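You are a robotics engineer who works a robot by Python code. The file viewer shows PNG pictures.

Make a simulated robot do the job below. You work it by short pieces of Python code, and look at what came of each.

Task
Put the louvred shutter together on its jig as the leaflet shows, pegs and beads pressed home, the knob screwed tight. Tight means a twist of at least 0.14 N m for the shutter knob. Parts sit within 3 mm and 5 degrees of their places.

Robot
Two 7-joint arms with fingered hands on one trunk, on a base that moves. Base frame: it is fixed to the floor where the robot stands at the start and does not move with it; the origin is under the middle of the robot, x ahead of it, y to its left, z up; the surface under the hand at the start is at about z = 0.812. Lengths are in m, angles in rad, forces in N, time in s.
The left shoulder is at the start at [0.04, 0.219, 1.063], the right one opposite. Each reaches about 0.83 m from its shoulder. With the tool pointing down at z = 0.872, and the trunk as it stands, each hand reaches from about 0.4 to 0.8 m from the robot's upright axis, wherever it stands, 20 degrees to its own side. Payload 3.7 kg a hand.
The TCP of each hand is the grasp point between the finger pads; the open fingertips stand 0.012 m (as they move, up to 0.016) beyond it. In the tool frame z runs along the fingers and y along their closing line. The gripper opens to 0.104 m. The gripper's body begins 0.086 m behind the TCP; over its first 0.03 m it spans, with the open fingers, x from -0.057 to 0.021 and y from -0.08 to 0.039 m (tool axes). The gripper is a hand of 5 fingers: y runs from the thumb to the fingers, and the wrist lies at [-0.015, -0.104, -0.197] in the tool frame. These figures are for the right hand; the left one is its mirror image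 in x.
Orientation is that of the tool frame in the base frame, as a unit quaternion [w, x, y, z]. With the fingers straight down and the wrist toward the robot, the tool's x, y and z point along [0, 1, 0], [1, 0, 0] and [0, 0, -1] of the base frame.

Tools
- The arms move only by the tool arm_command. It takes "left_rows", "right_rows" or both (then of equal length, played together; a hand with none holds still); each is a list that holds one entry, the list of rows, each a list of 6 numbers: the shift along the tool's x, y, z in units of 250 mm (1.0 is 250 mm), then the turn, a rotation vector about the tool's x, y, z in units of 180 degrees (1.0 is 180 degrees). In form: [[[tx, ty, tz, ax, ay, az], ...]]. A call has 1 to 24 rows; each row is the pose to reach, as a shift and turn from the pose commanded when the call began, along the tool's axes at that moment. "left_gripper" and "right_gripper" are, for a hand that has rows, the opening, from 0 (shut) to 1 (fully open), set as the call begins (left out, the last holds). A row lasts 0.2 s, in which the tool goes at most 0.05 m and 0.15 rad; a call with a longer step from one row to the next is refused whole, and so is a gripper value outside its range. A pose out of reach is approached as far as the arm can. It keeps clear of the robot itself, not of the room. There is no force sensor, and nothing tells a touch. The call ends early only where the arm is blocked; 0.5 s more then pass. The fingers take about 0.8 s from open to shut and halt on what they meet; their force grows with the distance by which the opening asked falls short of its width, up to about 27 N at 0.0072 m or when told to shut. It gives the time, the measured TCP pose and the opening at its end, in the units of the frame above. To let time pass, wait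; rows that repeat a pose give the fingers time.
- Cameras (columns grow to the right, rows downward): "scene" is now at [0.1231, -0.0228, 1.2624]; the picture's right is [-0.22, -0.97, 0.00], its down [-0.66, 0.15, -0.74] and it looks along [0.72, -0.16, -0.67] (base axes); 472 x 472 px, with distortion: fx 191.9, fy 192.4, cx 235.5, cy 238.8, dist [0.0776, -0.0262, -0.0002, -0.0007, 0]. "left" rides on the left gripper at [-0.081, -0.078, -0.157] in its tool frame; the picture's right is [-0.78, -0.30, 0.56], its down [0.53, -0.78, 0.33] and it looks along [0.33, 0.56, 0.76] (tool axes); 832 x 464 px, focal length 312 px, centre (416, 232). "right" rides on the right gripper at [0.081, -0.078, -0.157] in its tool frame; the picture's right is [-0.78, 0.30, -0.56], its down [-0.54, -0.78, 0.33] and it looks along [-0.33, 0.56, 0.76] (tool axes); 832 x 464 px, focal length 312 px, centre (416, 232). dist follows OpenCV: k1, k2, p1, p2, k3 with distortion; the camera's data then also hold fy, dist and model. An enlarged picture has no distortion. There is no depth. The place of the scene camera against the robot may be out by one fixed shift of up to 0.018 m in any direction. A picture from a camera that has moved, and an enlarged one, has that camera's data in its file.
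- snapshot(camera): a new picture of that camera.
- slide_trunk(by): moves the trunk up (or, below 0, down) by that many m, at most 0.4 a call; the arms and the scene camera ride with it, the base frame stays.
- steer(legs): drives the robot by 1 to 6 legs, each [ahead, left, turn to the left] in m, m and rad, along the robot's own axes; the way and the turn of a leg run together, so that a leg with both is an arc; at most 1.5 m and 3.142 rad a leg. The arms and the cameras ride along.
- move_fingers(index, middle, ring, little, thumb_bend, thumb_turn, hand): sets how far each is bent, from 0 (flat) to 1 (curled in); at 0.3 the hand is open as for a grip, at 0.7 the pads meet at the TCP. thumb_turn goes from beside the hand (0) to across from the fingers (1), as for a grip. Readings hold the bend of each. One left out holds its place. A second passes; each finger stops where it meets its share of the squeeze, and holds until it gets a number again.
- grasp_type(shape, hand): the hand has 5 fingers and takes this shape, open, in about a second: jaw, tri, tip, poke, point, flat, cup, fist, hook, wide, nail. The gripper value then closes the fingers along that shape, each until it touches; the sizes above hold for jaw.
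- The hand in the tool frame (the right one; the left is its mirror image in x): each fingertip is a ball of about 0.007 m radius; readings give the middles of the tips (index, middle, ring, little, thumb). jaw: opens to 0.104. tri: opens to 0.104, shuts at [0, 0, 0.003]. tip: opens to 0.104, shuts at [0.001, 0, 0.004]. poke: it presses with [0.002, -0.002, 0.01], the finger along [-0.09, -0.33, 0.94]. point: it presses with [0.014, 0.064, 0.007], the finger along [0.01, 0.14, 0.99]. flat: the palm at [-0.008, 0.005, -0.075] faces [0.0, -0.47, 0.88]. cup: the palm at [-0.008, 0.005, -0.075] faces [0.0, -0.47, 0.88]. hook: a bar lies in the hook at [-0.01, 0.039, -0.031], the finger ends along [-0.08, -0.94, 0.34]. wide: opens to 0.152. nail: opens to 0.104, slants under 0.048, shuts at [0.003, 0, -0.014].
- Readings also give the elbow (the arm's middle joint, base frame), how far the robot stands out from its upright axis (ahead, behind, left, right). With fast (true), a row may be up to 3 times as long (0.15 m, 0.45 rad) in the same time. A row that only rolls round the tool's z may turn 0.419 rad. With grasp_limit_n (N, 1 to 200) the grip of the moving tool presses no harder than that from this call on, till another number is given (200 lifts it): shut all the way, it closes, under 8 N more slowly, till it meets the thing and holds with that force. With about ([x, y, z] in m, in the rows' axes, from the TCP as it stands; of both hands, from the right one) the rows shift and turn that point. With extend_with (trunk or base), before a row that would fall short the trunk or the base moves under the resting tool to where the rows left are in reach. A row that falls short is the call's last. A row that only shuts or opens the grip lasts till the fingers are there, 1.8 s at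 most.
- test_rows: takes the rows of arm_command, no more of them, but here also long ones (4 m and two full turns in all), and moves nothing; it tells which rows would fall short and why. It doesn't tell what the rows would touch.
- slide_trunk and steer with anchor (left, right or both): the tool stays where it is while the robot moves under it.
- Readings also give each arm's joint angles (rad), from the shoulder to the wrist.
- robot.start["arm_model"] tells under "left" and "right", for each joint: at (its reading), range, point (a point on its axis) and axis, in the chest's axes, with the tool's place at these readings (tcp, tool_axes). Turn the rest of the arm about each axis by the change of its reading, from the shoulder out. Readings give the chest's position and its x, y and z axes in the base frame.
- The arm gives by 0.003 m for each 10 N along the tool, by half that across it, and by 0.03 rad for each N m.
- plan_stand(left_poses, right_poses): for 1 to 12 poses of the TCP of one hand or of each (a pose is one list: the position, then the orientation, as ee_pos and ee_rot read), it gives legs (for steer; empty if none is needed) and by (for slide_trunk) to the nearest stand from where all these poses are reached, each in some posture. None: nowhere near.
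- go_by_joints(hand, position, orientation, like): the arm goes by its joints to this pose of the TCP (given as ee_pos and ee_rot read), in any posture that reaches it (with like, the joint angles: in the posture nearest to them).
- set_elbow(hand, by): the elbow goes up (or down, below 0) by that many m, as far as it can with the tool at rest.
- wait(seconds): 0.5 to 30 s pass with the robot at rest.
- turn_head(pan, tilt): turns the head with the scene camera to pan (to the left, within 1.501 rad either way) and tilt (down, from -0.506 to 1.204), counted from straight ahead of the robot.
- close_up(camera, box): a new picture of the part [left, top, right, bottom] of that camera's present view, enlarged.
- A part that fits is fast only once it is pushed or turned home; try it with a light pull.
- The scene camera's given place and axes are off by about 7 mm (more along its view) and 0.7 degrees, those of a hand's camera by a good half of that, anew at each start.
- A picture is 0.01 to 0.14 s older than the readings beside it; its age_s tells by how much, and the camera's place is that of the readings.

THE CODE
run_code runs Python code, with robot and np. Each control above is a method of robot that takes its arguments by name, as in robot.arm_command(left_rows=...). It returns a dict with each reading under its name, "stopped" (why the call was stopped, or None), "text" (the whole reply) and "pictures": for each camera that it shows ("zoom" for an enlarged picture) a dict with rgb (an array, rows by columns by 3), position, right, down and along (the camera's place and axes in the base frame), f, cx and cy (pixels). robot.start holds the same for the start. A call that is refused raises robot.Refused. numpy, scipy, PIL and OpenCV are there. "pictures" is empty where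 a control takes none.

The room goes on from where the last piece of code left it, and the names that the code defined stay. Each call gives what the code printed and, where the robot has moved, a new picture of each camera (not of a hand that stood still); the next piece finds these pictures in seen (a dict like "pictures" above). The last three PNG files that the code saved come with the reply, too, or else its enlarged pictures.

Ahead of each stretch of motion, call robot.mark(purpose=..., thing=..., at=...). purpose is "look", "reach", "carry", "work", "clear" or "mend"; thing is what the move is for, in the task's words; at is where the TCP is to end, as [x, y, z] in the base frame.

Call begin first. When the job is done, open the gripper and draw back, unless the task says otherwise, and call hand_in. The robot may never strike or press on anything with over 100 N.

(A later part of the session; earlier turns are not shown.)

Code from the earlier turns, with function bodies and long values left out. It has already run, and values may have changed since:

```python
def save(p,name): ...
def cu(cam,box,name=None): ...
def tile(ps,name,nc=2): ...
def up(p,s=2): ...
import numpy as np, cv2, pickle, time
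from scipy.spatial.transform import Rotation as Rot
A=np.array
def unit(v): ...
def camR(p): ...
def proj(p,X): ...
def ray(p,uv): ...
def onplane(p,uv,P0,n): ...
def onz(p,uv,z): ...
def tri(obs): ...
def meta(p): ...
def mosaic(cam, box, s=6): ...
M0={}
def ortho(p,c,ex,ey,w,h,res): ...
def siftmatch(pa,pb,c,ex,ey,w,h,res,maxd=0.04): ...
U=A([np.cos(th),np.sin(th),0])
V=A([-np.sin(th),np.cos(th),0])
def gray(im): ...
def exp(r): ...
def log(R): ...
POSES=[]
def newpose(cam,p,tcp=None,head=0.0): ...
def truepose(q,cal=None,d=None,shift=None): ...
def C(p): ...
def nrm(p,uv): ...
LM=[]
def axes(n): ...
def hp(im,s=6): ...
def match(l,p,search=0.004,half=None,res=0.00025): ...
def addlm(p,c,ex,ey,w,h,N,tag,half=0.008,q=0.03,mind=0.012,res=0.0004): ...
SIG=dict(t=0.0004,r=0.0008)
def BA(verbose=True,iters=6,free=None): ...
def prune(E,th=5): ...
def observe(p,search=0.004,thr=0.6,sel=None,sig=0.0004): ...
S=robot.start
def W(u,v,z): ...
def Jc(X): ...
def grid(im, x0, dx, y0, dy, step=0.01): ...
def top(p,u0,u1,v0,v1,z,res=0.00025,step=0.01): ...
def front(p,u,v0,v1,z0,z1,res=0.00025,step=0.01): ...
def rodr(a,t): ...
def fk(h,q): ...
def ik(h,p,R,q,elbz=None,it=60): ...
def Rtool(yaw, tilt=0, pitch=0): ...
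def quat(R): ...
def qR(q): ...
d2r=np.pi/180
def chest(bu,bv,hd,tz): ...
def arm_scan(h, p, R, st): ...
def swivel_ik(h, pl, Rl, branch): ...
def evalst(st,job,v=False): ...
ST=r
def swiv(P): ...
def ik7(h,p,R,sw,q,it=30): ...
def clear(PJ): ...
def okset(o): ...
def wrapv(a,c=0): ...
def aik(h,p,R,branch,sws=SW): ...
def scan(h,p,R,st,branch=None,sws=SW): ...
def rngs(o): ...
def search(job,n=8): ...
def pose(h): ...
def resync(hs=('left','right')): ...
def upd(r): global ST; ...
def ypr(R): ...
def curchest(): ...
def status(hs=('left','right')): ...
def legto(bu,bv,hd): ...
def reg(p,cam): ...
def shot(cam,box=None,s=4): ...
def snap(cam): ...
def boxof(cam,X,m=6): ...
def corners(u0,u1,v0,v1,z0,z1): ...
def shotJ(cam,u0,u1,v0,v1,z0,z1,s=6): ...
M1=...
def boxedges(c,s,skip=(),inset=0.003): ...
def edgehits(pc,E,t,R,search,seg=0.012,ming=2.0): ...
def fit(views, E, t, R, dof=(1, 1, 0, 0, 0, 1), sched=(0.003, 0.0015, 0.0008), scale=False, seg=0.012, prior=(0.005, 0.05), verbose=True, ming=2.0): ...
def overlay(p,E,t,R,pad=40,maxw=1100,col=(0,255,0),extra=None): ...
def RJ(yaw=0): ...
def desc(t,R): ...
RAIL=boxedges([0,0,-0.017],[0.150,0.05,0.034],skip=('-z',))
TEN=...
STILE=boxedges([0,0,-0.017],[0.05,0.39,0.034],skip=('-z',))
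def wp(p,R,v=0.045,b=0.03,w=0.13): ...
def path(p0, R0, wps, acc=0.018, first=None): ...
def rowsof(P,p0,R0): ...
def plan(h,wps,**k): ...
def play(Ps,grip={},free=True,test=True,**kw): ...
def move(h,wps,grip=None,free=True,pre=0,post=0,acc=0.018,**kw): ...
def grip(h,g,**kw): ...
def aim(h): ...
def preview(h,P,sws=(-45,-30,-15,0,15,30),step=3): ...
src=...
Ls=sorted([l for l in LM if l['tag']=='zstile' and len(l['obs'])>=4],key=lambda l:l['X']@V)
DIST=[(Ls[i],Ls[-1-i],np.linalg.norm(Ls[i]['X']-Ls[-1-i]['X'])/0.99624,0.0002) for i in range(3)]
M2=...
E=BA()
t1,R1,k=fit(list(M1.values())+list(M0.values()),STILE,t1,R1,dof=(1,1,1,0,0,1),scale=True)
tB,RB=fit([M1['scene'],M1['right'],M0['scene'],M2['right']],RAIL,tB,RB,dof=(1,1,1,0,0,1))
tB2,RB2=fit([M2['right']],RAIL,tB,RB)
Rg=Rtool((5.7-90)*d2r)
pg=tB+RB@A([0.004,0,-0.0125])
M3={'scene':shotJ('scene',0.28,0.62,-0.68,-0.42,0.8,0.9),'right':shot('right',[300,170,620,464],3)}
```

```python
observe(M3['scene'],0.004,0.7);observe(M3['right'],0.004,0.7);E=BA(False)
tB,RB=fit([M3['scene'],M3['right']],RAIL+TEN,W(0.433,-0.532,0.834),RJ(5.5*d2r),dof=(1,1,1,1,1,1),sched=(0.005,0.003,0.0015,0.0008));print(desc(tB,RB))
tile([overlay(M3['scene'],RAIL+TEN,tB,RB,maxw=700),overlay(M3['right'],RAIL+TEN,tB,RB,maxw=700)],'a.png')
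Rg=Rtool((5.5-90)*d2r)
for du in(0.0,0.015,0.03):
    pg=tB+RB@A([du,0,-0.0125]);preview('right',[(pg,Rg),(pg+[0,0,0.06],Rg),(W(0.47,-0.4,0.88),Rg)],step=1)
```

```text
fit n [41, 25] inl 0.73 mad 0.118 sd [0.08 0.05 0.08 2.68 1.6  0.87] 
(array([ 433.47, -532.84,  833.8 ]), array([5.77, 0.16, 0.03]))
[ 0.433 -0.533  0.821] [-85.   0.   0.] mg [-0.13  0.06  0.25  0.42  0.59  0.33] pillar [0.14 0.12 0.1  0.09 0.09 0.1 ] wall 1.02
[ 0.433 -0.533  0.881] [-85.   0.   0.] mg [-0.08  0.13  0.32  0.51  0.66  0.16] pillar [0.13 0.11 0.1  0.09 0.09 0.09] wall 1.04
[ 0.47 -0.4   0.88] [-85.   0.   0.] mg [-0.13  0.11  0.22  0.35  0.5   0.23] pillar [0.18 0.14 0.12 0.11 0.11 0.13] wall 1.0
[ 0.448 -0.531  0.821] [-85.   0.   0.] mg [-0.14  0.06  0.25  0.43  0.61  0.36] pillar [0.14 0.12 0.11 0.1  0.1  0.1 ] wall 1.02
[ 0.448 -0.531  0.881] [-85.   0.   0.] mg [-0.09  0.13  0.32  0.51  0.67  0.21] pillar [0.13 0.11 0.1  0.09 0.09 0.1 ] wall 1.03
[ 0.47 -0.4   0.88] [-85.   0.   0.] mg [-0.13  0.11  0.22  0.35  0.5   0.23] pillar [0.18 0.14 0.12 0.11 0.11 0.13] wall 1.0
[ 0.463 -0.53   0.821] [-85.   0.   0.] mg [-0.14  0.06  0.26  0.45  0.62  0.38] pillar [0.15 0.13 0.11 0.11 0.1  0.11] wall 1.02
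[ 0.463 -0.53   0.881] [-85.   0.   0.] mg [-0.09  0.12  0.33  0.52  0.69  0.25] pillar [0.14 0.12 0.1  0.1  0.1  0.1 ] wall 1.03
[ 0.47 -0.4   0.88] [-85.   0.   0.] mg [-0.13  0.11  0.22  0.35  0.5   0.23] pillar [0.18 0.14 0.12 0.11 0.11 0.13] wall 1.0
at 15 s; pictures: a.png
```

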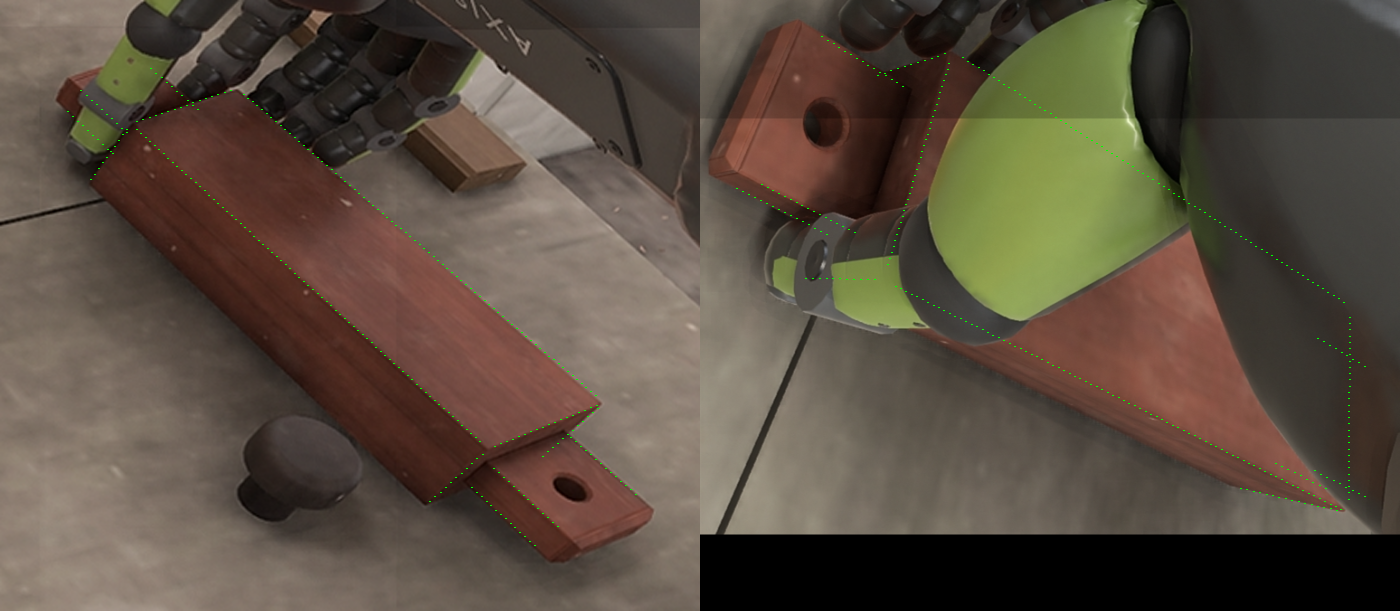

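```python
Rg=Rtool((5.75-90)*d2r);pg=tB+RB@A([0.010,0,-0.0125])
robot.mark(purpose='mend',thing='right rail',at=list(pg))
r=upd(robot.grasp_type(shape='tri',hand='right'));print(ST['right_fingertips'],ST['right_bend'])
p0=aim('right')[0]
move('right',[wp(p0+(pg-p0)*0.3+V*0.010,Rg,v=0.025,b=0.02),wp(pg,Rg,v=0.025)]);status(['right'])
grip('right',0,grasp_limit_n=7);status(['right']);print(ST['right_fingertips'],ST['right_bend'])
```

```text
[[0.0071, 0.0512, 0.0053], [-0.0088, 0.0562, 0.0037], [-0.0248, -0.0059, -0.0531], [-0.0356, -0.0086, -0.0575], [0.0, -0.0587, 0.0022]] [0.34, 0.32, 0.94, 0.93, 0.34, 0.98]
right rows 5 dev from aim mm [-1.32  2.21  0.63] mrad [-7.4 -5.1  4.6]
t 17.5 base [0.0329 0.0982] -0.158 chest z 1.18
right [ 0.4421 -0.5296  0.8219] [-83.99  -0.45   0.25] w 0.0969 q [ 0.927  1.087 -1.145  1.312 -2.484  1.346 -1.487] sw -2 elb [ 0.129 -0.414  1.089] clr [0.098 0.788 0.189]
right rows 1 dev from aim mm [ 0.04 -0.2   0.2 ] mrad [0. 0. 0.]
t 21.6 base [0.0329 0.0982] -0.158 chest z 1.18
right [ 0.4421 -0.5298  0.8221] [-83.99  -0.45   0.25] w 0.0713 q [ 0.927  1.087 -1.145  1.312 -2.484  1.346 -1.489] sw -2 elb [ 0.129 -0.414  1.089] clr [0.098 0.788 0.189]
[[0.0089, 0.0513, 0.0048], [-0.0088, 0.0104, 0.0037], [-0.025, -0.0068, -0.0599], [-0.0364, -0.0082, -0.066], [0.0012, -0.0498, 0.0039]] [0.34, 0.67, 0.98, 0.99, 0.36, 0.98]
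at 22 s; pictures: scene, right
```

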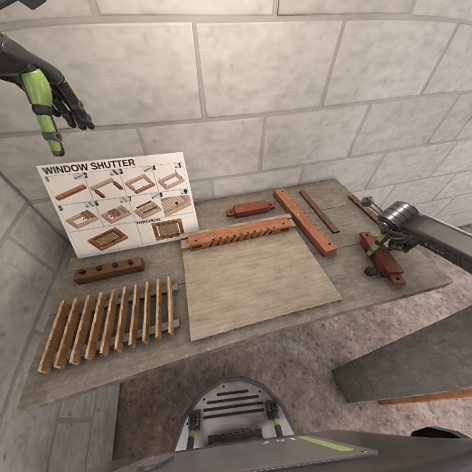

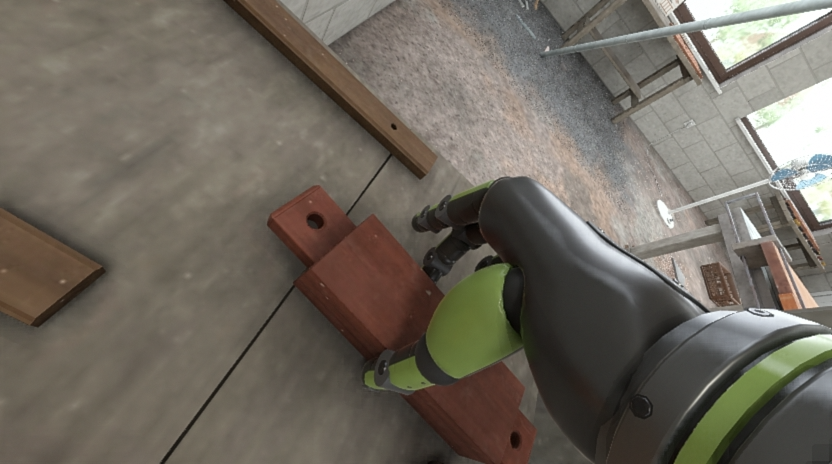

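```python
print(ST['text'])
M4={'scene':shotJ('scene',0.28,0.58,-0.66,-0.42,0.8,0.9),'right':shot('right',[250,150,560,464],3)}
save(up(M4['scene'],1.6),'a.png');save(M4['right'],'b.png')
save(top(M4['scene'],0.28,0.62,-0.70,-0.42,0.834,0.0003,0.02),'c.png')
```

```text
clock: 21.6
left_ee_pos: [0.6379, 0.1462, 1.2157]
left_ee_rot: [-0.001, 0.818, 0.575, 0.0]
left_grip_width: 0.1036
left_shape: jaw
left_bend: [0.3, 0.3, 0.3, 0.3, 0.3, 0.97]
left_fingertips: [[-0.0062, 0.0579, 0.0035], [0.0107, 0.0589, 0.0038], [0.0284, 0.0597, 0.0003], [0.0431, 0.0566, -0.0193], [-0.0005, -0.0593, 0.0024]]
left_joint angles: [1.587, 0.696, -0.756, 1.597, 1.08, -1.918, 0.616]
left_elbow: [0.4666, 0.3785, 1.1987]
right_ee_pos: [0.3371, -0.6021, 0.8221]
right_ee_rot: [0.004, 0.999, -0.04, 0.002]
right_grip_width: 0.0713
right_shape: tri
right_bend: [0.34, 0.67, 0.98, 0.99, 0.36, 0.98]
right_fingertips: [[0.0089, 0.0513, 0.0048], [-0.0088, 0.0104, 0.0037], [-0.025, -0.0068, -0.0599], [-0.0364, -0.0082, -0.066], [0.0012, -0.0498, 0.0039]]
right_joint angles: [0.927, 1.087, -1.145, 1.312, -2.484, 1.346, -1.489]
right_elbow: [0.0492, -0.4309, 1.0883]
right joints allow a turn about the tool's z of: [1.047, -1.047]
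trunk travel left (down, up): [-0.418, 0.054]
robot x, y, heading: [0.0504, 0.0905, -0.343]
stands out: [0.61, 0.331, 0.491, 0.615]
chest position: [0.0537, 0.0906, 1.18]
chest axes: [[0.9408, -0.339, -0.0024], [0.339, 0.9408, 0.0008], [0.002, -0.0015, 1.0]]
head pan, tilt: [-0.099, 0.852]
at 22 s; pictures: a.png, b.png, c.png
```

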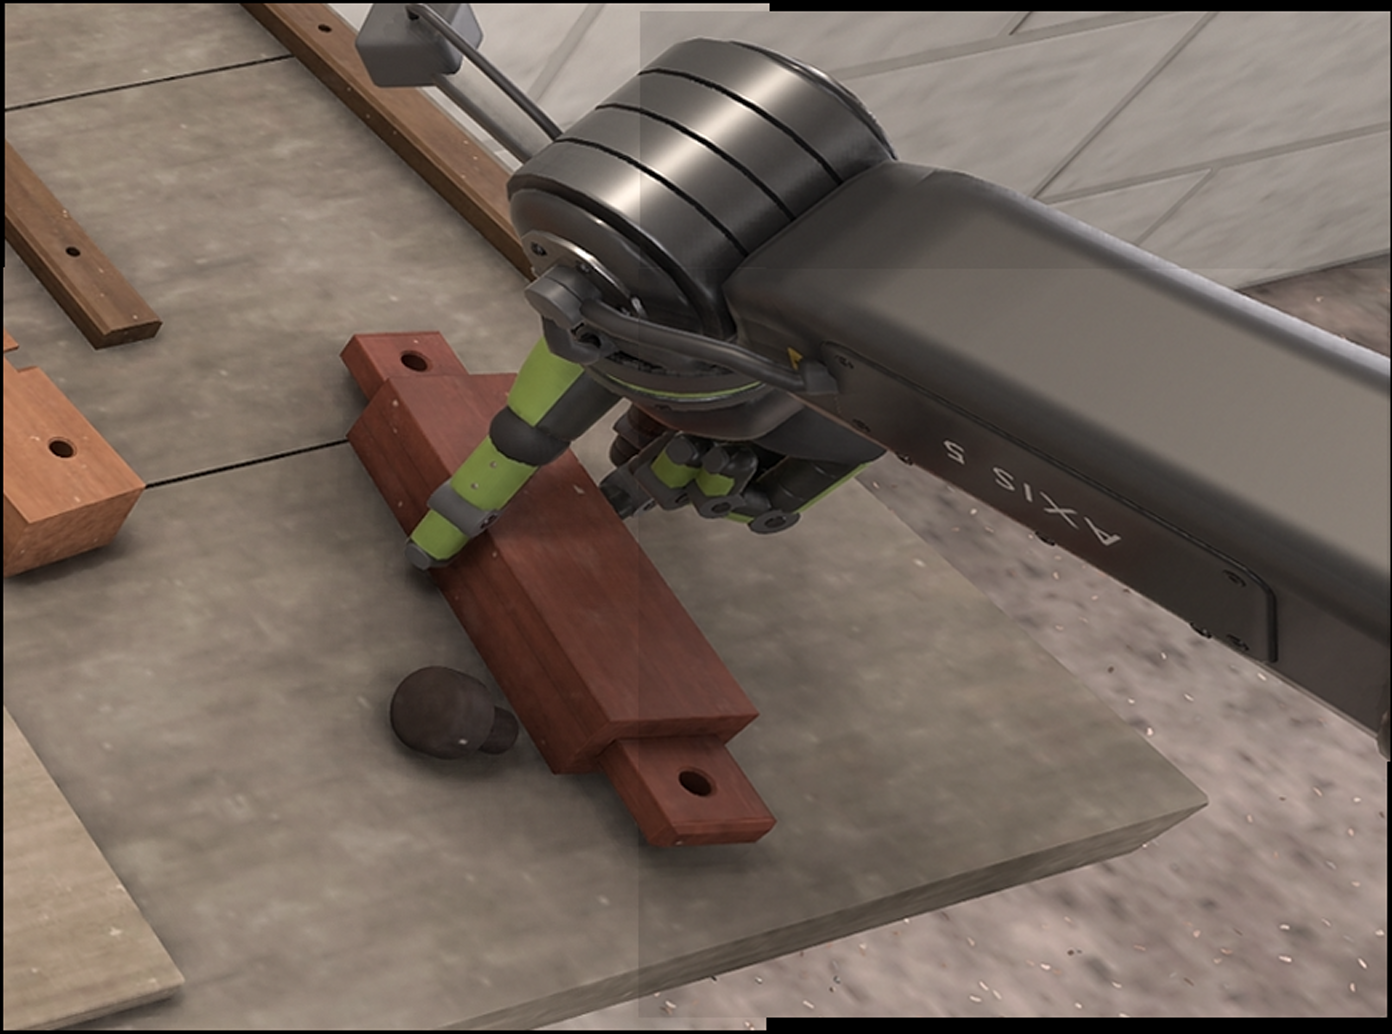

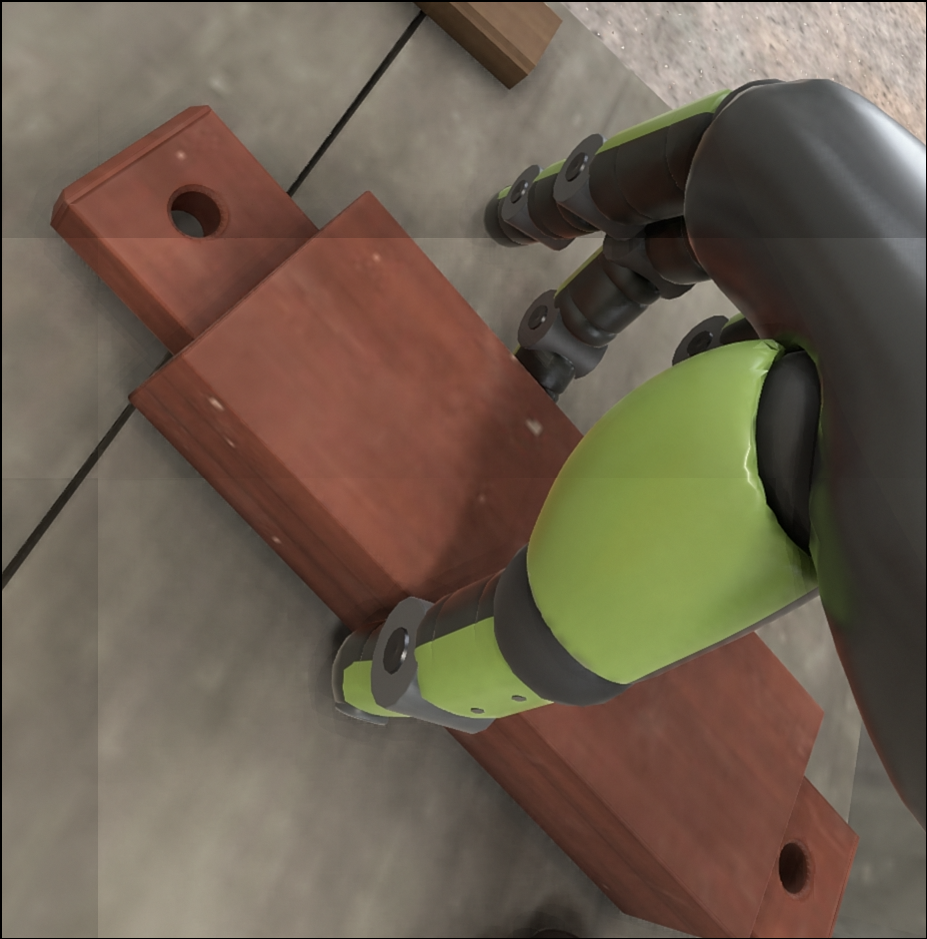

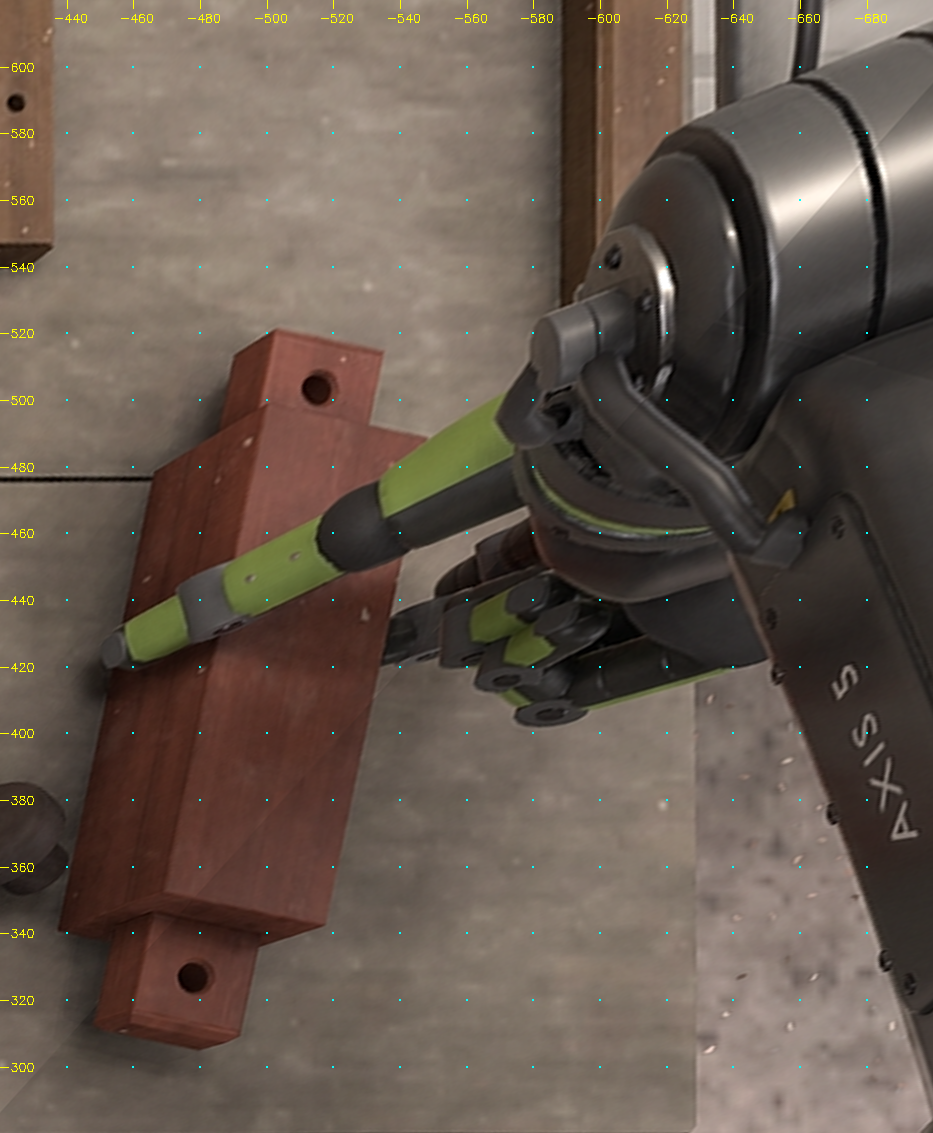

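```python
def tipsW(h,st=None):
    st=st or ST;return A(st[h+'_ee_pos'])+A(st[h+'_fingertips'])@qR(st[h+'_ee_rot']).T
def tipov(p,T,s=2.0,pad=90,r=0.007,z0=0.8):
    pc=C(p);uv=proj(pc,T);H,Wd=p['rgb'].shape[:2]
    x0,y0=np.maximum(uv.min(0)-pad,0).astype(int);x1,y1=np.minimum(uv.max(0)+pad,[Wd,H]).astype(int)
    im=cv2.resize(p['rgb'][y0:y1,x0:x1],None,fx=s,fy=s,interpolation=cv2.INTER_CUBIC)
    for X in T:
        d=unit(X-pc['position']);a,b=axes(d);an=np.linspace(0,6.283,40)[:,None]
        for q in (proj(pc,X+r*(np.cos(an)*a+np.sin(an)*b))-[x0,y0]+.5)*s: cv2.circle(im,(int(q[0]),int(q[1])),1,(255,0,255),-1)
        q=(proj(pc,A([X[0],X[1],z0]))-[x0,y0]+.5)*s;cv2.circle(im,(int(q[0]),int(q[1])),3,(0,255,255),-1)
    return im
for c in M4: print(observe(M4[c],0.004,0.7))
E=BA(False)
T=tipsW('right');print(Jc(T))
tile([tipov(M4['scene'],T,3,70),tipov(M4['right'],T,1.3)],'a.png')
```

```text
(36, array([-0.1501, -0.0786,  0.    ]))
(0, None)
[[ 0.4564 -0.5799  0.8177]
 [ 0.4345 -0.5411  0.8184]
 [ 0.4162 -0.5252  0.8818]
 [ 0.4047 -0.525   0.8879]
 [ 0.4381 -0.4802  0.8178]]
at 22 s; pictures: a.png
```

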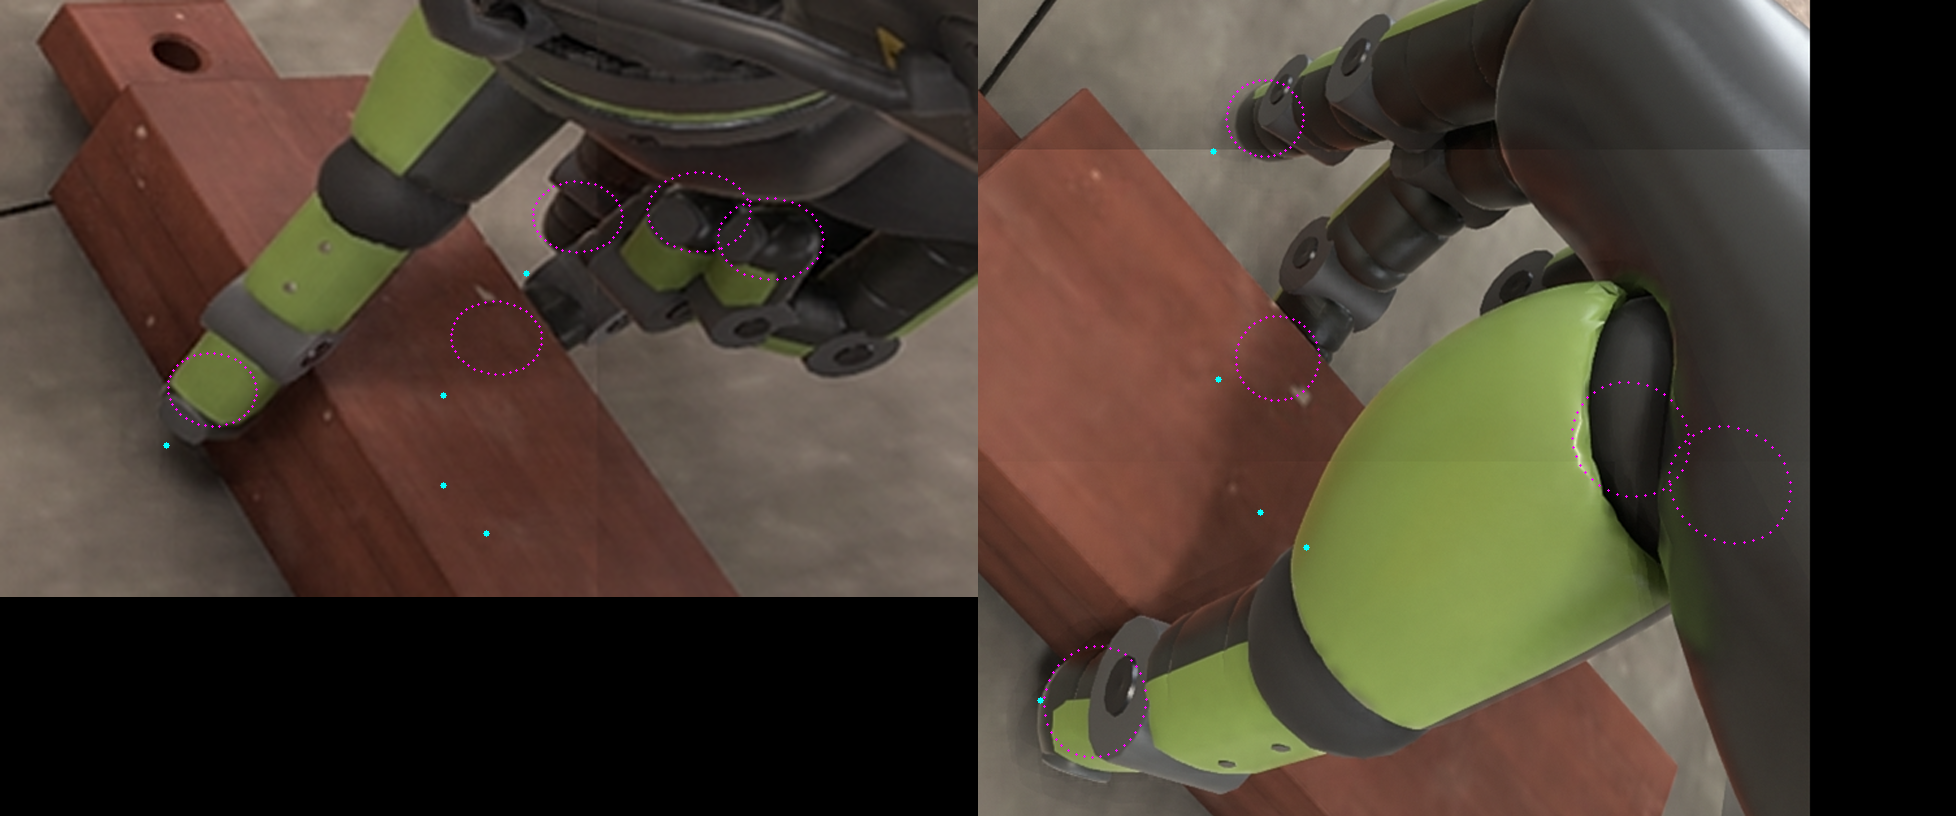

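```python
tB,RB=fit([M4['scene'],M4['right']],RAIL+TEN,W(0.419,-0.507,0.834),RJ(-11.5*d2r),dof=(1,1,0,0,0,1),sched=(0.005,0.003,0.0015,0.0008));print(desc(tB,RB))
yaw=desc(tB,RB)[1][0]
Rg=Rtool((yaw-90)*d2r);pg=tB+RB@A([0.012,0,-0.0115])
preview('right',[(pg,Rg)])
robot.mark(purpose='mend',thing='right rail',at=list(pg))
def fing(h): print('   w',ST[h+'_grip_width'],'bend',ST[h+'_bend'],'tips',np.round(A(ST[h+'_fingertips'])*1000,1).tolist())
move('right',[wp(pg,Rg,v=0.015,w=0.08)],grip=0.85,pre=3,grasp_limit_n=14);status(['right']);fing('right')
grip('right',0.058/0.104);fing('right')
```

```text
fit n [43, 37] inl 0.59 mad 0.195 sd [0.07 0.04 0.78] 
(array([ 421.14, -508.52,  834.  ]), array([-11.81,   0.  ,   0.  ]))
[ 0.433 -0.511  0.822] [-102.    0.    0.] mg [-0.18  0.05  0.27  0.48  0.6   0.37] pillar [0.16 0.13 0.12 0.11 0.11 0.11] wall 1.01
right rows 16 dev from aim mm [ 0.48 -2.07 -0.6 ] mrad [ 0.   0.  -1.3]
t 26.1 base [0.0329 0.0982] -0.158 chest z 1.18
right [ 0.4334 -0.513   0.8219] [-101.89    0.      0.  ] w 0.0913 q [ 0.949  1.004 -1.126  1.265 -2.47   1.578 -1.255] sw -6 elb [ 0.151 -0.403  1.079] clr [0.111 0.788 0.19 ]
   w 0.0913 bend [0.36, 0.36, 0.95, 0.96, 0.36, 0.98] tips [[7.8, 48.8, 6.0], [-8.8, 50.7, 3.8], [-25.2, -6.8, -55.5], [-36.2, -8.2, -61.4], [-0.1, -52.1, 3.1]]
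right rows 1 dev from aim mm [-0.08 -0.12  0.1 ] mrad [-0. -0.  2.]
   w 0.0578 bend [0.47, 0.48, 0.95, 0.96, 0.48, 1.0] tips [[8.9, 36.7, 3.6], [-8.5, 36.4, 4.0], [-25.2, -6.8, -55.5], [-36.1, -7.9, -62.0], [0.4, -35.6, 2.8]]
at 28 s; pictures: scene, right
```

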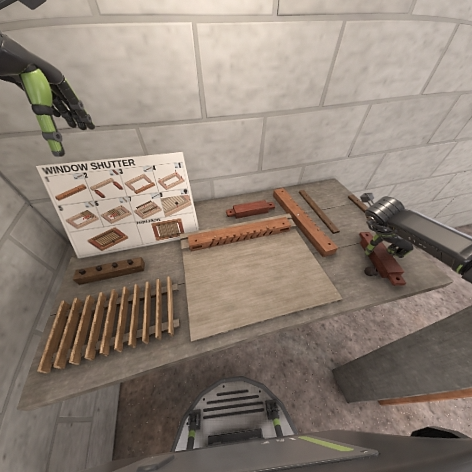

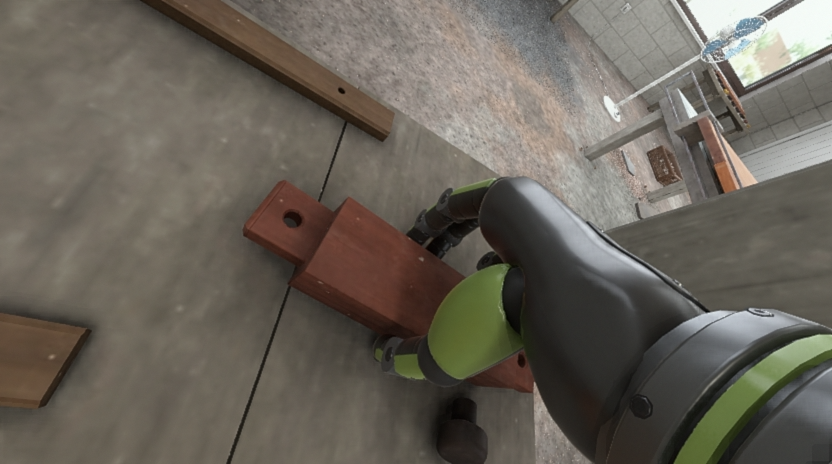

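```python
grip('right',0.044/0.104);fing('right');status(['right'])
def inhand(h,t,R):
    p,Rt=pose(h);return Rt.T@(t-p),Rt.T@R
M5={'right':shot('right',[230,150,560,420],3)}
tB,RB=fit([M5['right']],RAIL+TEN,tB,RB,dof=(1,1,1,1,1,1),sched=(0.004,0.002,0.001));print(desc(tB,RB))
save(overlay(M5['right'],RAIL+TEN,tB,RB,maxw=900),'a.png')
```

```text
right rows 1 dev from aim mm [-0.3  -0.57  0.  ] mrad [0. 0. 0.]
   w 0.0442 bend [0.52, 0.53, 0.99, 1.0, 0.54, 1.0] tips [[9.2, 30.4, 4.1], [-7.8, 29.3, 4.3], [-24.8, -7.2, -60.4], [-36.2, -7.3, -66.5], [-0.1, -30.4, 3.4]]
t 28.9 base [0.0329 0.0982] -0.158 chest z 1.18
right [ 0.4331 -0.5136  0.8219] [-101.89    0.      0.  ] w 0.0442 q [ 0.949  1.004 -1.126  1.265 -2.471  1.578 -1.255] sw -6 elb [ 0.151 -0.403  1.079] clr [0.111 0.789 0.19 ]
fit n [42] inl 0.86 mad 0.073 sd [0.08 0.1  0.2  3.69 2.88 1.3 ] 
(array([ 421.22, -509.77,  832.9 ]), array([-12.17,  -0.1 ,   0.34]))
at 29 s; pictures: scene, right, a.png
```

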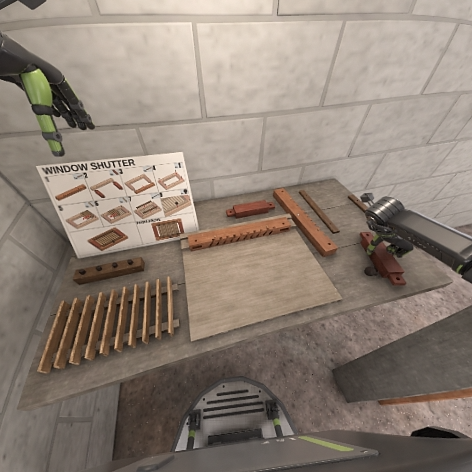

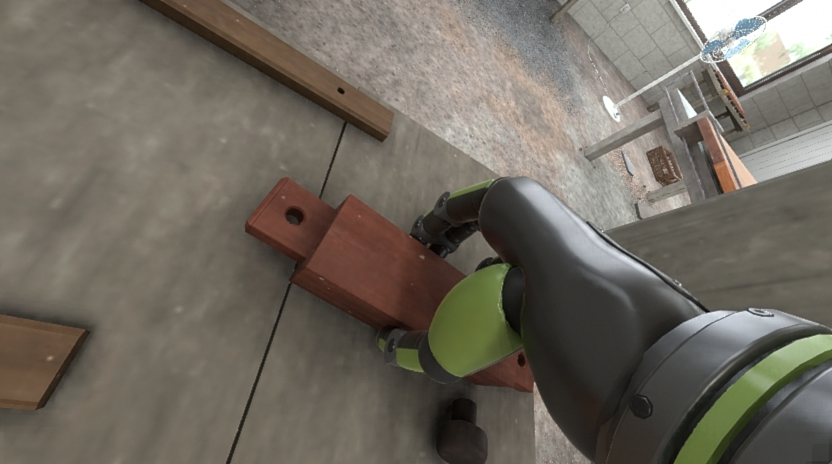

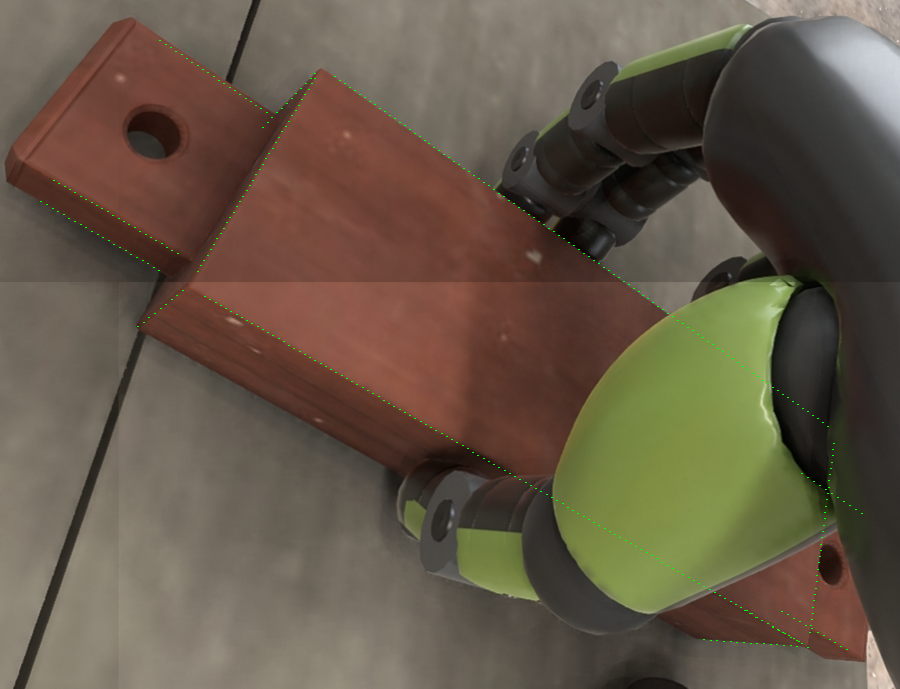

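```python
grip('right',0.037/0.104);fing('right');status(['right'])
```

```text
right rows 1 dev from aim mm [ 0.15 -0.28 -0.1 ] mrad [-0. -0.  2.]
   w 0.044 bend [0.53, 0.53, 1.0, 1.0, 0.54, 1.0] tips [[8.8, 28.7, 4.1], [-8.9, 28.1, 4.3], [-25.6, -6.5, -63.6], [-36.8, -6.2, -69.9], [-0.1, -30.4, 3.4]]
t 29.6 base [0.0329 0.0982] -0.158 chest z 1.18
right [ 0.4335 -0.5133  0.8218] [-101.77    0.      0.  ] w 0.044 q [ 0.949  1.004 -1.126  1.265 -2.47   1.576 -1.255] sw -6 elb [ 0.151 -0.403  1.079] clr [0.111 0.789 0.19 ]
at 30 s; pictures: scene
```

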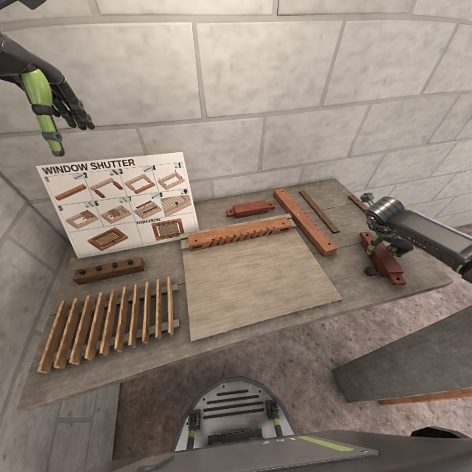

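```python
t1,R1=fit(list(M1.values())+list(M0.values()),STILE,t1,R1,dof=(1,1,1,0,0,1));print(desc(t1,R1))
robot.mark(purpose='carry',thing='right rail',at=list(t1+R1@A([-0.088,-0.17,-0.012])))
gB=inhand('right',tB,RB)
p0,R0=aim('right')
move('right',[wp(p0+[0,0,0.03],R0,v=0.02,b=0.02),wp(p0+W(0.015,0.03,0.075),exp([0,0,0.06])@R0,v=0.03)]);status(['right']);fing('right')
def held(h,g): p,R=pose(h);return p+R@g[0],R@g[1]
M5={'right':shot('right',[230,150,560,420],3)}
tB,RB=fit([M5['right']],RAIL+TEN,*held('right',gB),dof=(1,1,1,1,1,1),sched=(0.006,0.003,0.0015,0.001));print(desc(tB,RB))
save(overlay(M5['right'],RAIL+TEN,tB,RB,maxw=900),'a.png')
```

```text
fit n [72, 74, 55, 75, 63, 22] inl 0.98 mad 0.103 sd [0.03 0.03 0.04 0.16] 
(array([636.03, -73.04, 845.91]), array([0.17, 0.  , 0.  ]))
right rows 5 dev from aim mm [ 1.78  1.02 -0.3 ] mrad [ 0.1 -4.  -3.1]
t 31.1 base [0.0329 0.0982] -0.158 chest z 1.18
right [ 0.4501 -0.482   0.8966] [-98.63   0.04   0.23] w 0.0434 q [ 1.072  1.028 -1.103  1.421 -2.443  1.756 -1.304] sw -10 elb [ 0.156 -0.408  1.102] clr [0.107 0.788 0.265]
   w 0.0434 bend [0.53, 0.53, 1.0, 1.0, 0.54, 1.0] tips [[8.6, 29.2, 4.1], [-8.9, 28.1, 4.3], [-25.2, -4.9, -65.2], [-36.8, -6.2, -69.9], [0.4, -31.0, 3.1]]
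fit n [40] inl 0.78 mad 0.077 sd [0.08 0.1  0.19 3.93 2.63 1.26] 
(array([ 436.29, -480.57,  908.44]), array([-8.73, -1.81,  0.75]))
at 31 s; pictures: scene, right, a.png
```

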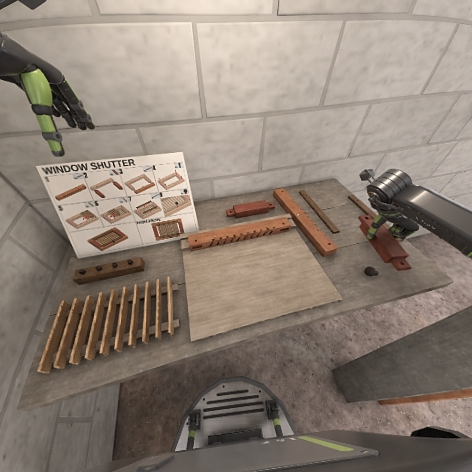

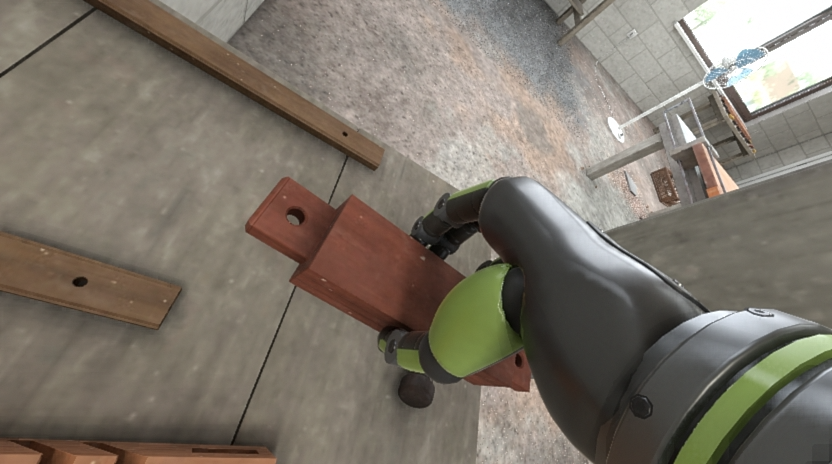

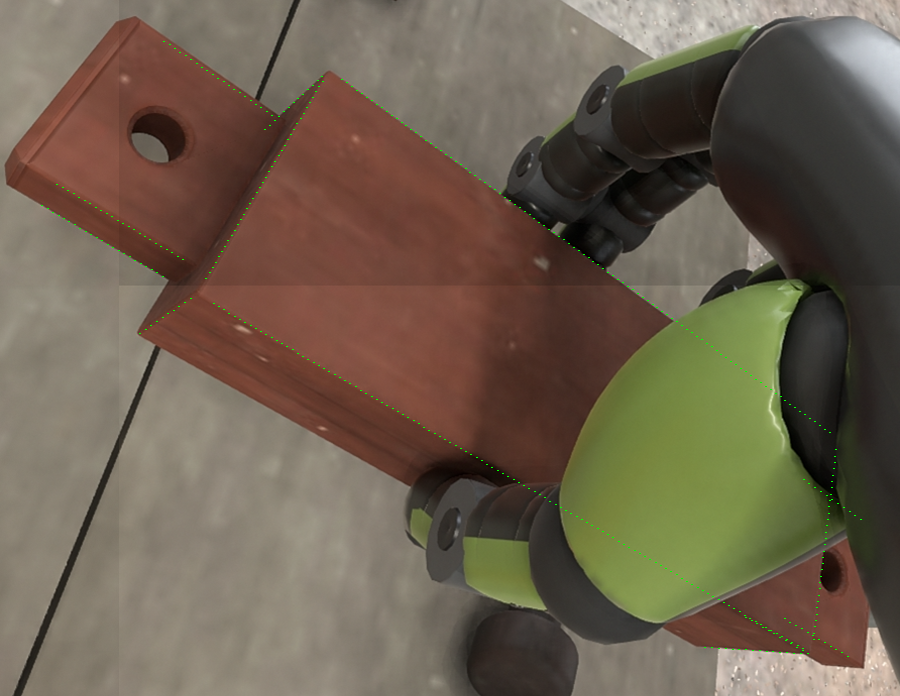

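```python
gB=inhand('right',tB,RB)
def toolfor(g,t,R): Rt=R@g[1].T;return t-Rt@g[0],Rt
pa,Ra=toolfor(gB,t1+R1@A([-0.141,-0.17,0.006]),R1)
p0,R0=aim('right')
wps=[wp([pa[0],pa[1],p0[2]]+W(-0.008,-0.02,0),Ra,b=0.04),wp(pa,Ra,v=0.02)]
P=plan('right',wps);preview('right',P,step=2)
move('right',wps);status(['right']);fing('right')
```

```text
[ 0.453 -0.47   0.894] [-98.   0.  -0.] mg [-0.13  0.12  0.21  0.33  0.47  0.23] pillar [0.16 0.13 0.11 0.1  0.11 0.12] wall 1.02
[ 0.469 -0.403  0.894] [-95.  -0.  -1.] mg [-0.14  0.02  0.11  0.24  0.39  0.26] pillar [0.18 0.15 0.13 0.12 0.12 0.14] wall 1.0
[ 0.488 -0.319  0.894] [-92.  -0.  -1.] mg [-0.14 -0.09  0.01  0.15  0.31  0.32] pillar [0.21 0.18 0.16 0.15 0.16 0.18] wall 0.97
[ 0.505 -0.254  0.867] [-90.  -1.  -2.] mg [-0.15 -0.09  0.01  0.15  0.3   0.36] pillar [0.25 0.22 0.2  0.2  0.21 0.23] wall 0.94
[ 0.509 -0.243  0.837] [-90.  -1.  -2.] mg [-0.16 -0.03  0.06  0.19  0.34  0.37] pillar [0.26 0.23 0.22 0.21 0.23 0.25] wall 0.93
right rows 9 dev from aim mm [ 0.35  0.29 -1.23] mrad [ 5.5  3.9 -1.9]
t 33.8 base [0.0329 0.0982] -0.158 chest z 1.1806
right [ 0.5094 -0.2426  0.8384] [-89.83  -0.39  -1.8 ] w 0.0433 q [ 1.349  0.565 -1.703  1.457 -2.18   1.784 -0.808] sw 4 elb [ 0.282 -0.317  1.117] clr [0.214 0.788 0.206]
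   w 0.0433 bend [0.53, 0.53, 1.0, 1.0, 0.54, 1.0] tips [[8.6, 29.2, 4.1], [-8.9, 28.1, 4.3], [-25.2, -4.9, -65.2], [-36.8, -6.2, -69.9], [0.4, -31.0, 3.1]]
at 34 s; pictures: scene, right
```

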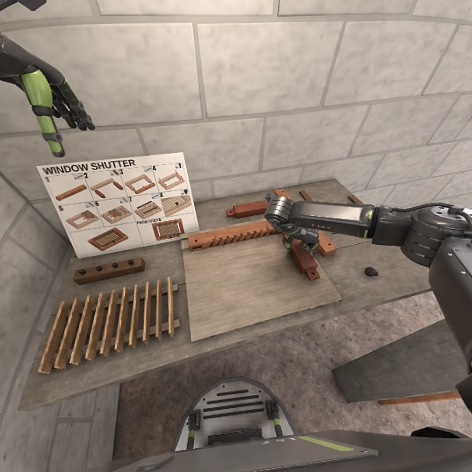

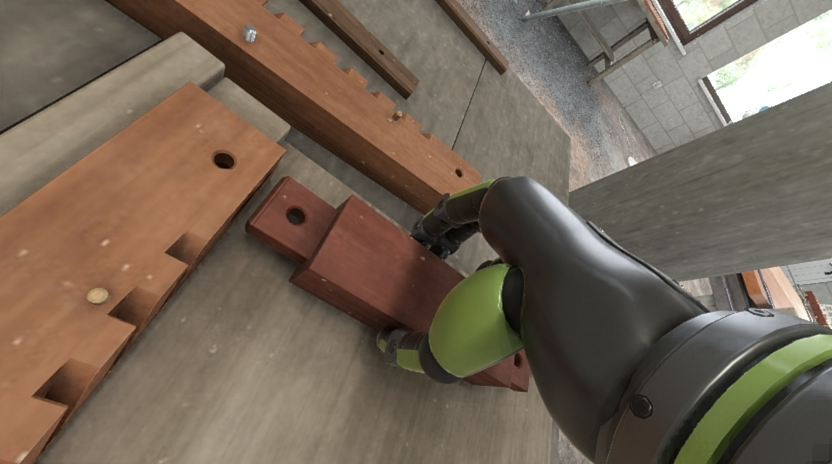

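```python
for l in LM:
    if l['tag']=='railB': l['live']=False
def locate(M,search=0.004,thr=0.65,v=False):
    for c in M: 
        n=observe(M[c],search,thr); print(c,n[0],end='; ')
    E=BA(False,iters=4);prune(E);E=BA(v,iters=4)
    for c in M: print(c,'corr',np.round(Jc(POSES[M[c]['pid']]['d'][:3])*1000,2),np.round(Jc(POSES[M[c]['pid']]['d'][3:])*1000,1),end='; ')
    print()
def truetool(h,p):
    # tool pose corrected by the bundle adjustment of picture p (taken in this state)
    q=POSES[p['pid']];Rt=q['R']@CAMR[h].T;return q['tcp']+q['d'][:3],exp(q['d'][3:])@Rt
CAMR={'right':Rot.from_matrix([qR(s['right_ee_rot']).T@camR(m['right']) for s,m in[(S,M0),(ST,{'right':seen['right']})]]).mean().as_matrix(),'left':qR(S['left_ee_rot']).T@camR(M0['left'])}
print(CAMR)
M6={'right':shot('right',[0,0,560,464],3),'scene':shotJ('scene',0.36,0.68,-0.33,0.13,0.81,0.85)}
addlm(M6['right'],W(0.64,-0.19,0.846),-V,-U,0.14,0.025,14,'zstile',half=0.006,q=0.01,mind=0.008)
for M in(M0,M1):
    for c in M: observe(M[c],0.003,0.6,sel=[l for l in LM if l['ref'] is M6['right']])
locate(M6,v=True)
t1,R1=fit(list(M1.values())+list(M0.values())+[M6['right']],STILE,t1,R1,dof=(1,1,1,0,0,1));print(desc(t1,R1))
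def rel(t,R,t0,R0): return np.round(R0.T@(t-t0)*1000,2),np.round(Rot.from_matrix(R0.T@R).as_euler('ZYX',degrees=True),2)
tB,RB=fit([M6['right'],M6['scene']],RAIL+TEN,*held('right',gB),dof=(1,1,1,1,1,1));print(rel(tB,RB,t1,R1))
tile([overlay(M6['right'],RAIL+TEN,tB,RB,maxw=900,pad=200,extra=[(STILE,t1,R1,(0,255,255))]),overlay(M6['scene'],RAIL+TEN,tB,RB,maxw=800,extra=[(STILE,t1,R1,(0,255,255))])],'a.png')
```

```text
{'right': array([[-0.7756, -0.5347, -0.3354],
       [ 0.2951, -0.7769,  0.5562],
       [-0.558 ,  0.3324,  0.7603]]), 'left': array([[-0.7758,  0.535 ,  0.3345],
       [-0.2968, -0.7773,  0.5547],
       [ 0.5568,  0.3311,  0.7618]])}
right 22; scene 137; obs 1902 median err/sig 0.21 bad 8
scene [ 1.2714 -3.5702  2.6801  8.4032 -4.1126 -0.1632] sd [4.6 4.  4.5 0.6 1.5 1.6]
left [-0.9915 -1.7362  6.5014  1.5164  1.263  -0.0822] sd [0.7 1.  0.8 1.3 1.  1.7]
right [  1.2251  -2.1821  -2.725   -4.06     0.4944 -11.9506] sd [0.6 0.5 0.7 1.3 0.9 1.7]
shift [-0.7745  3.503  -2.591 ] {'zjig': (np.float64(0.812), np.float64(0.7)), 'zstile': (np.float64(0.846), np.float64(0.7)), 'ztab': (np.float64(0.8), np.float64(0.7))}
right corr [-0.22 -0.14 -0.24] [0.8 0.2 0.7]; scene corr [ 0.09  0.18 -0.18] [-0.2 -0.3  0.1]; 
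fit n [72, 76, 55, 74, 63, 25, 19] inl 0.97 mad 0.106 sd [0.03 0.03 0.04 0.16] 
(array([636.41, -73.41, 845.88]), array([0.12, 0.  , 0.  ]))
fit n [37, 36] inl 0.81 mad 0.101 sd [0.06 0.07 0.12 2.64 1.66 1.03] 
(array([-140.13, -169.07,    4.29]), array([-0.24, -0.23,  0.85]))
at 34 s; pictures: a.png
```

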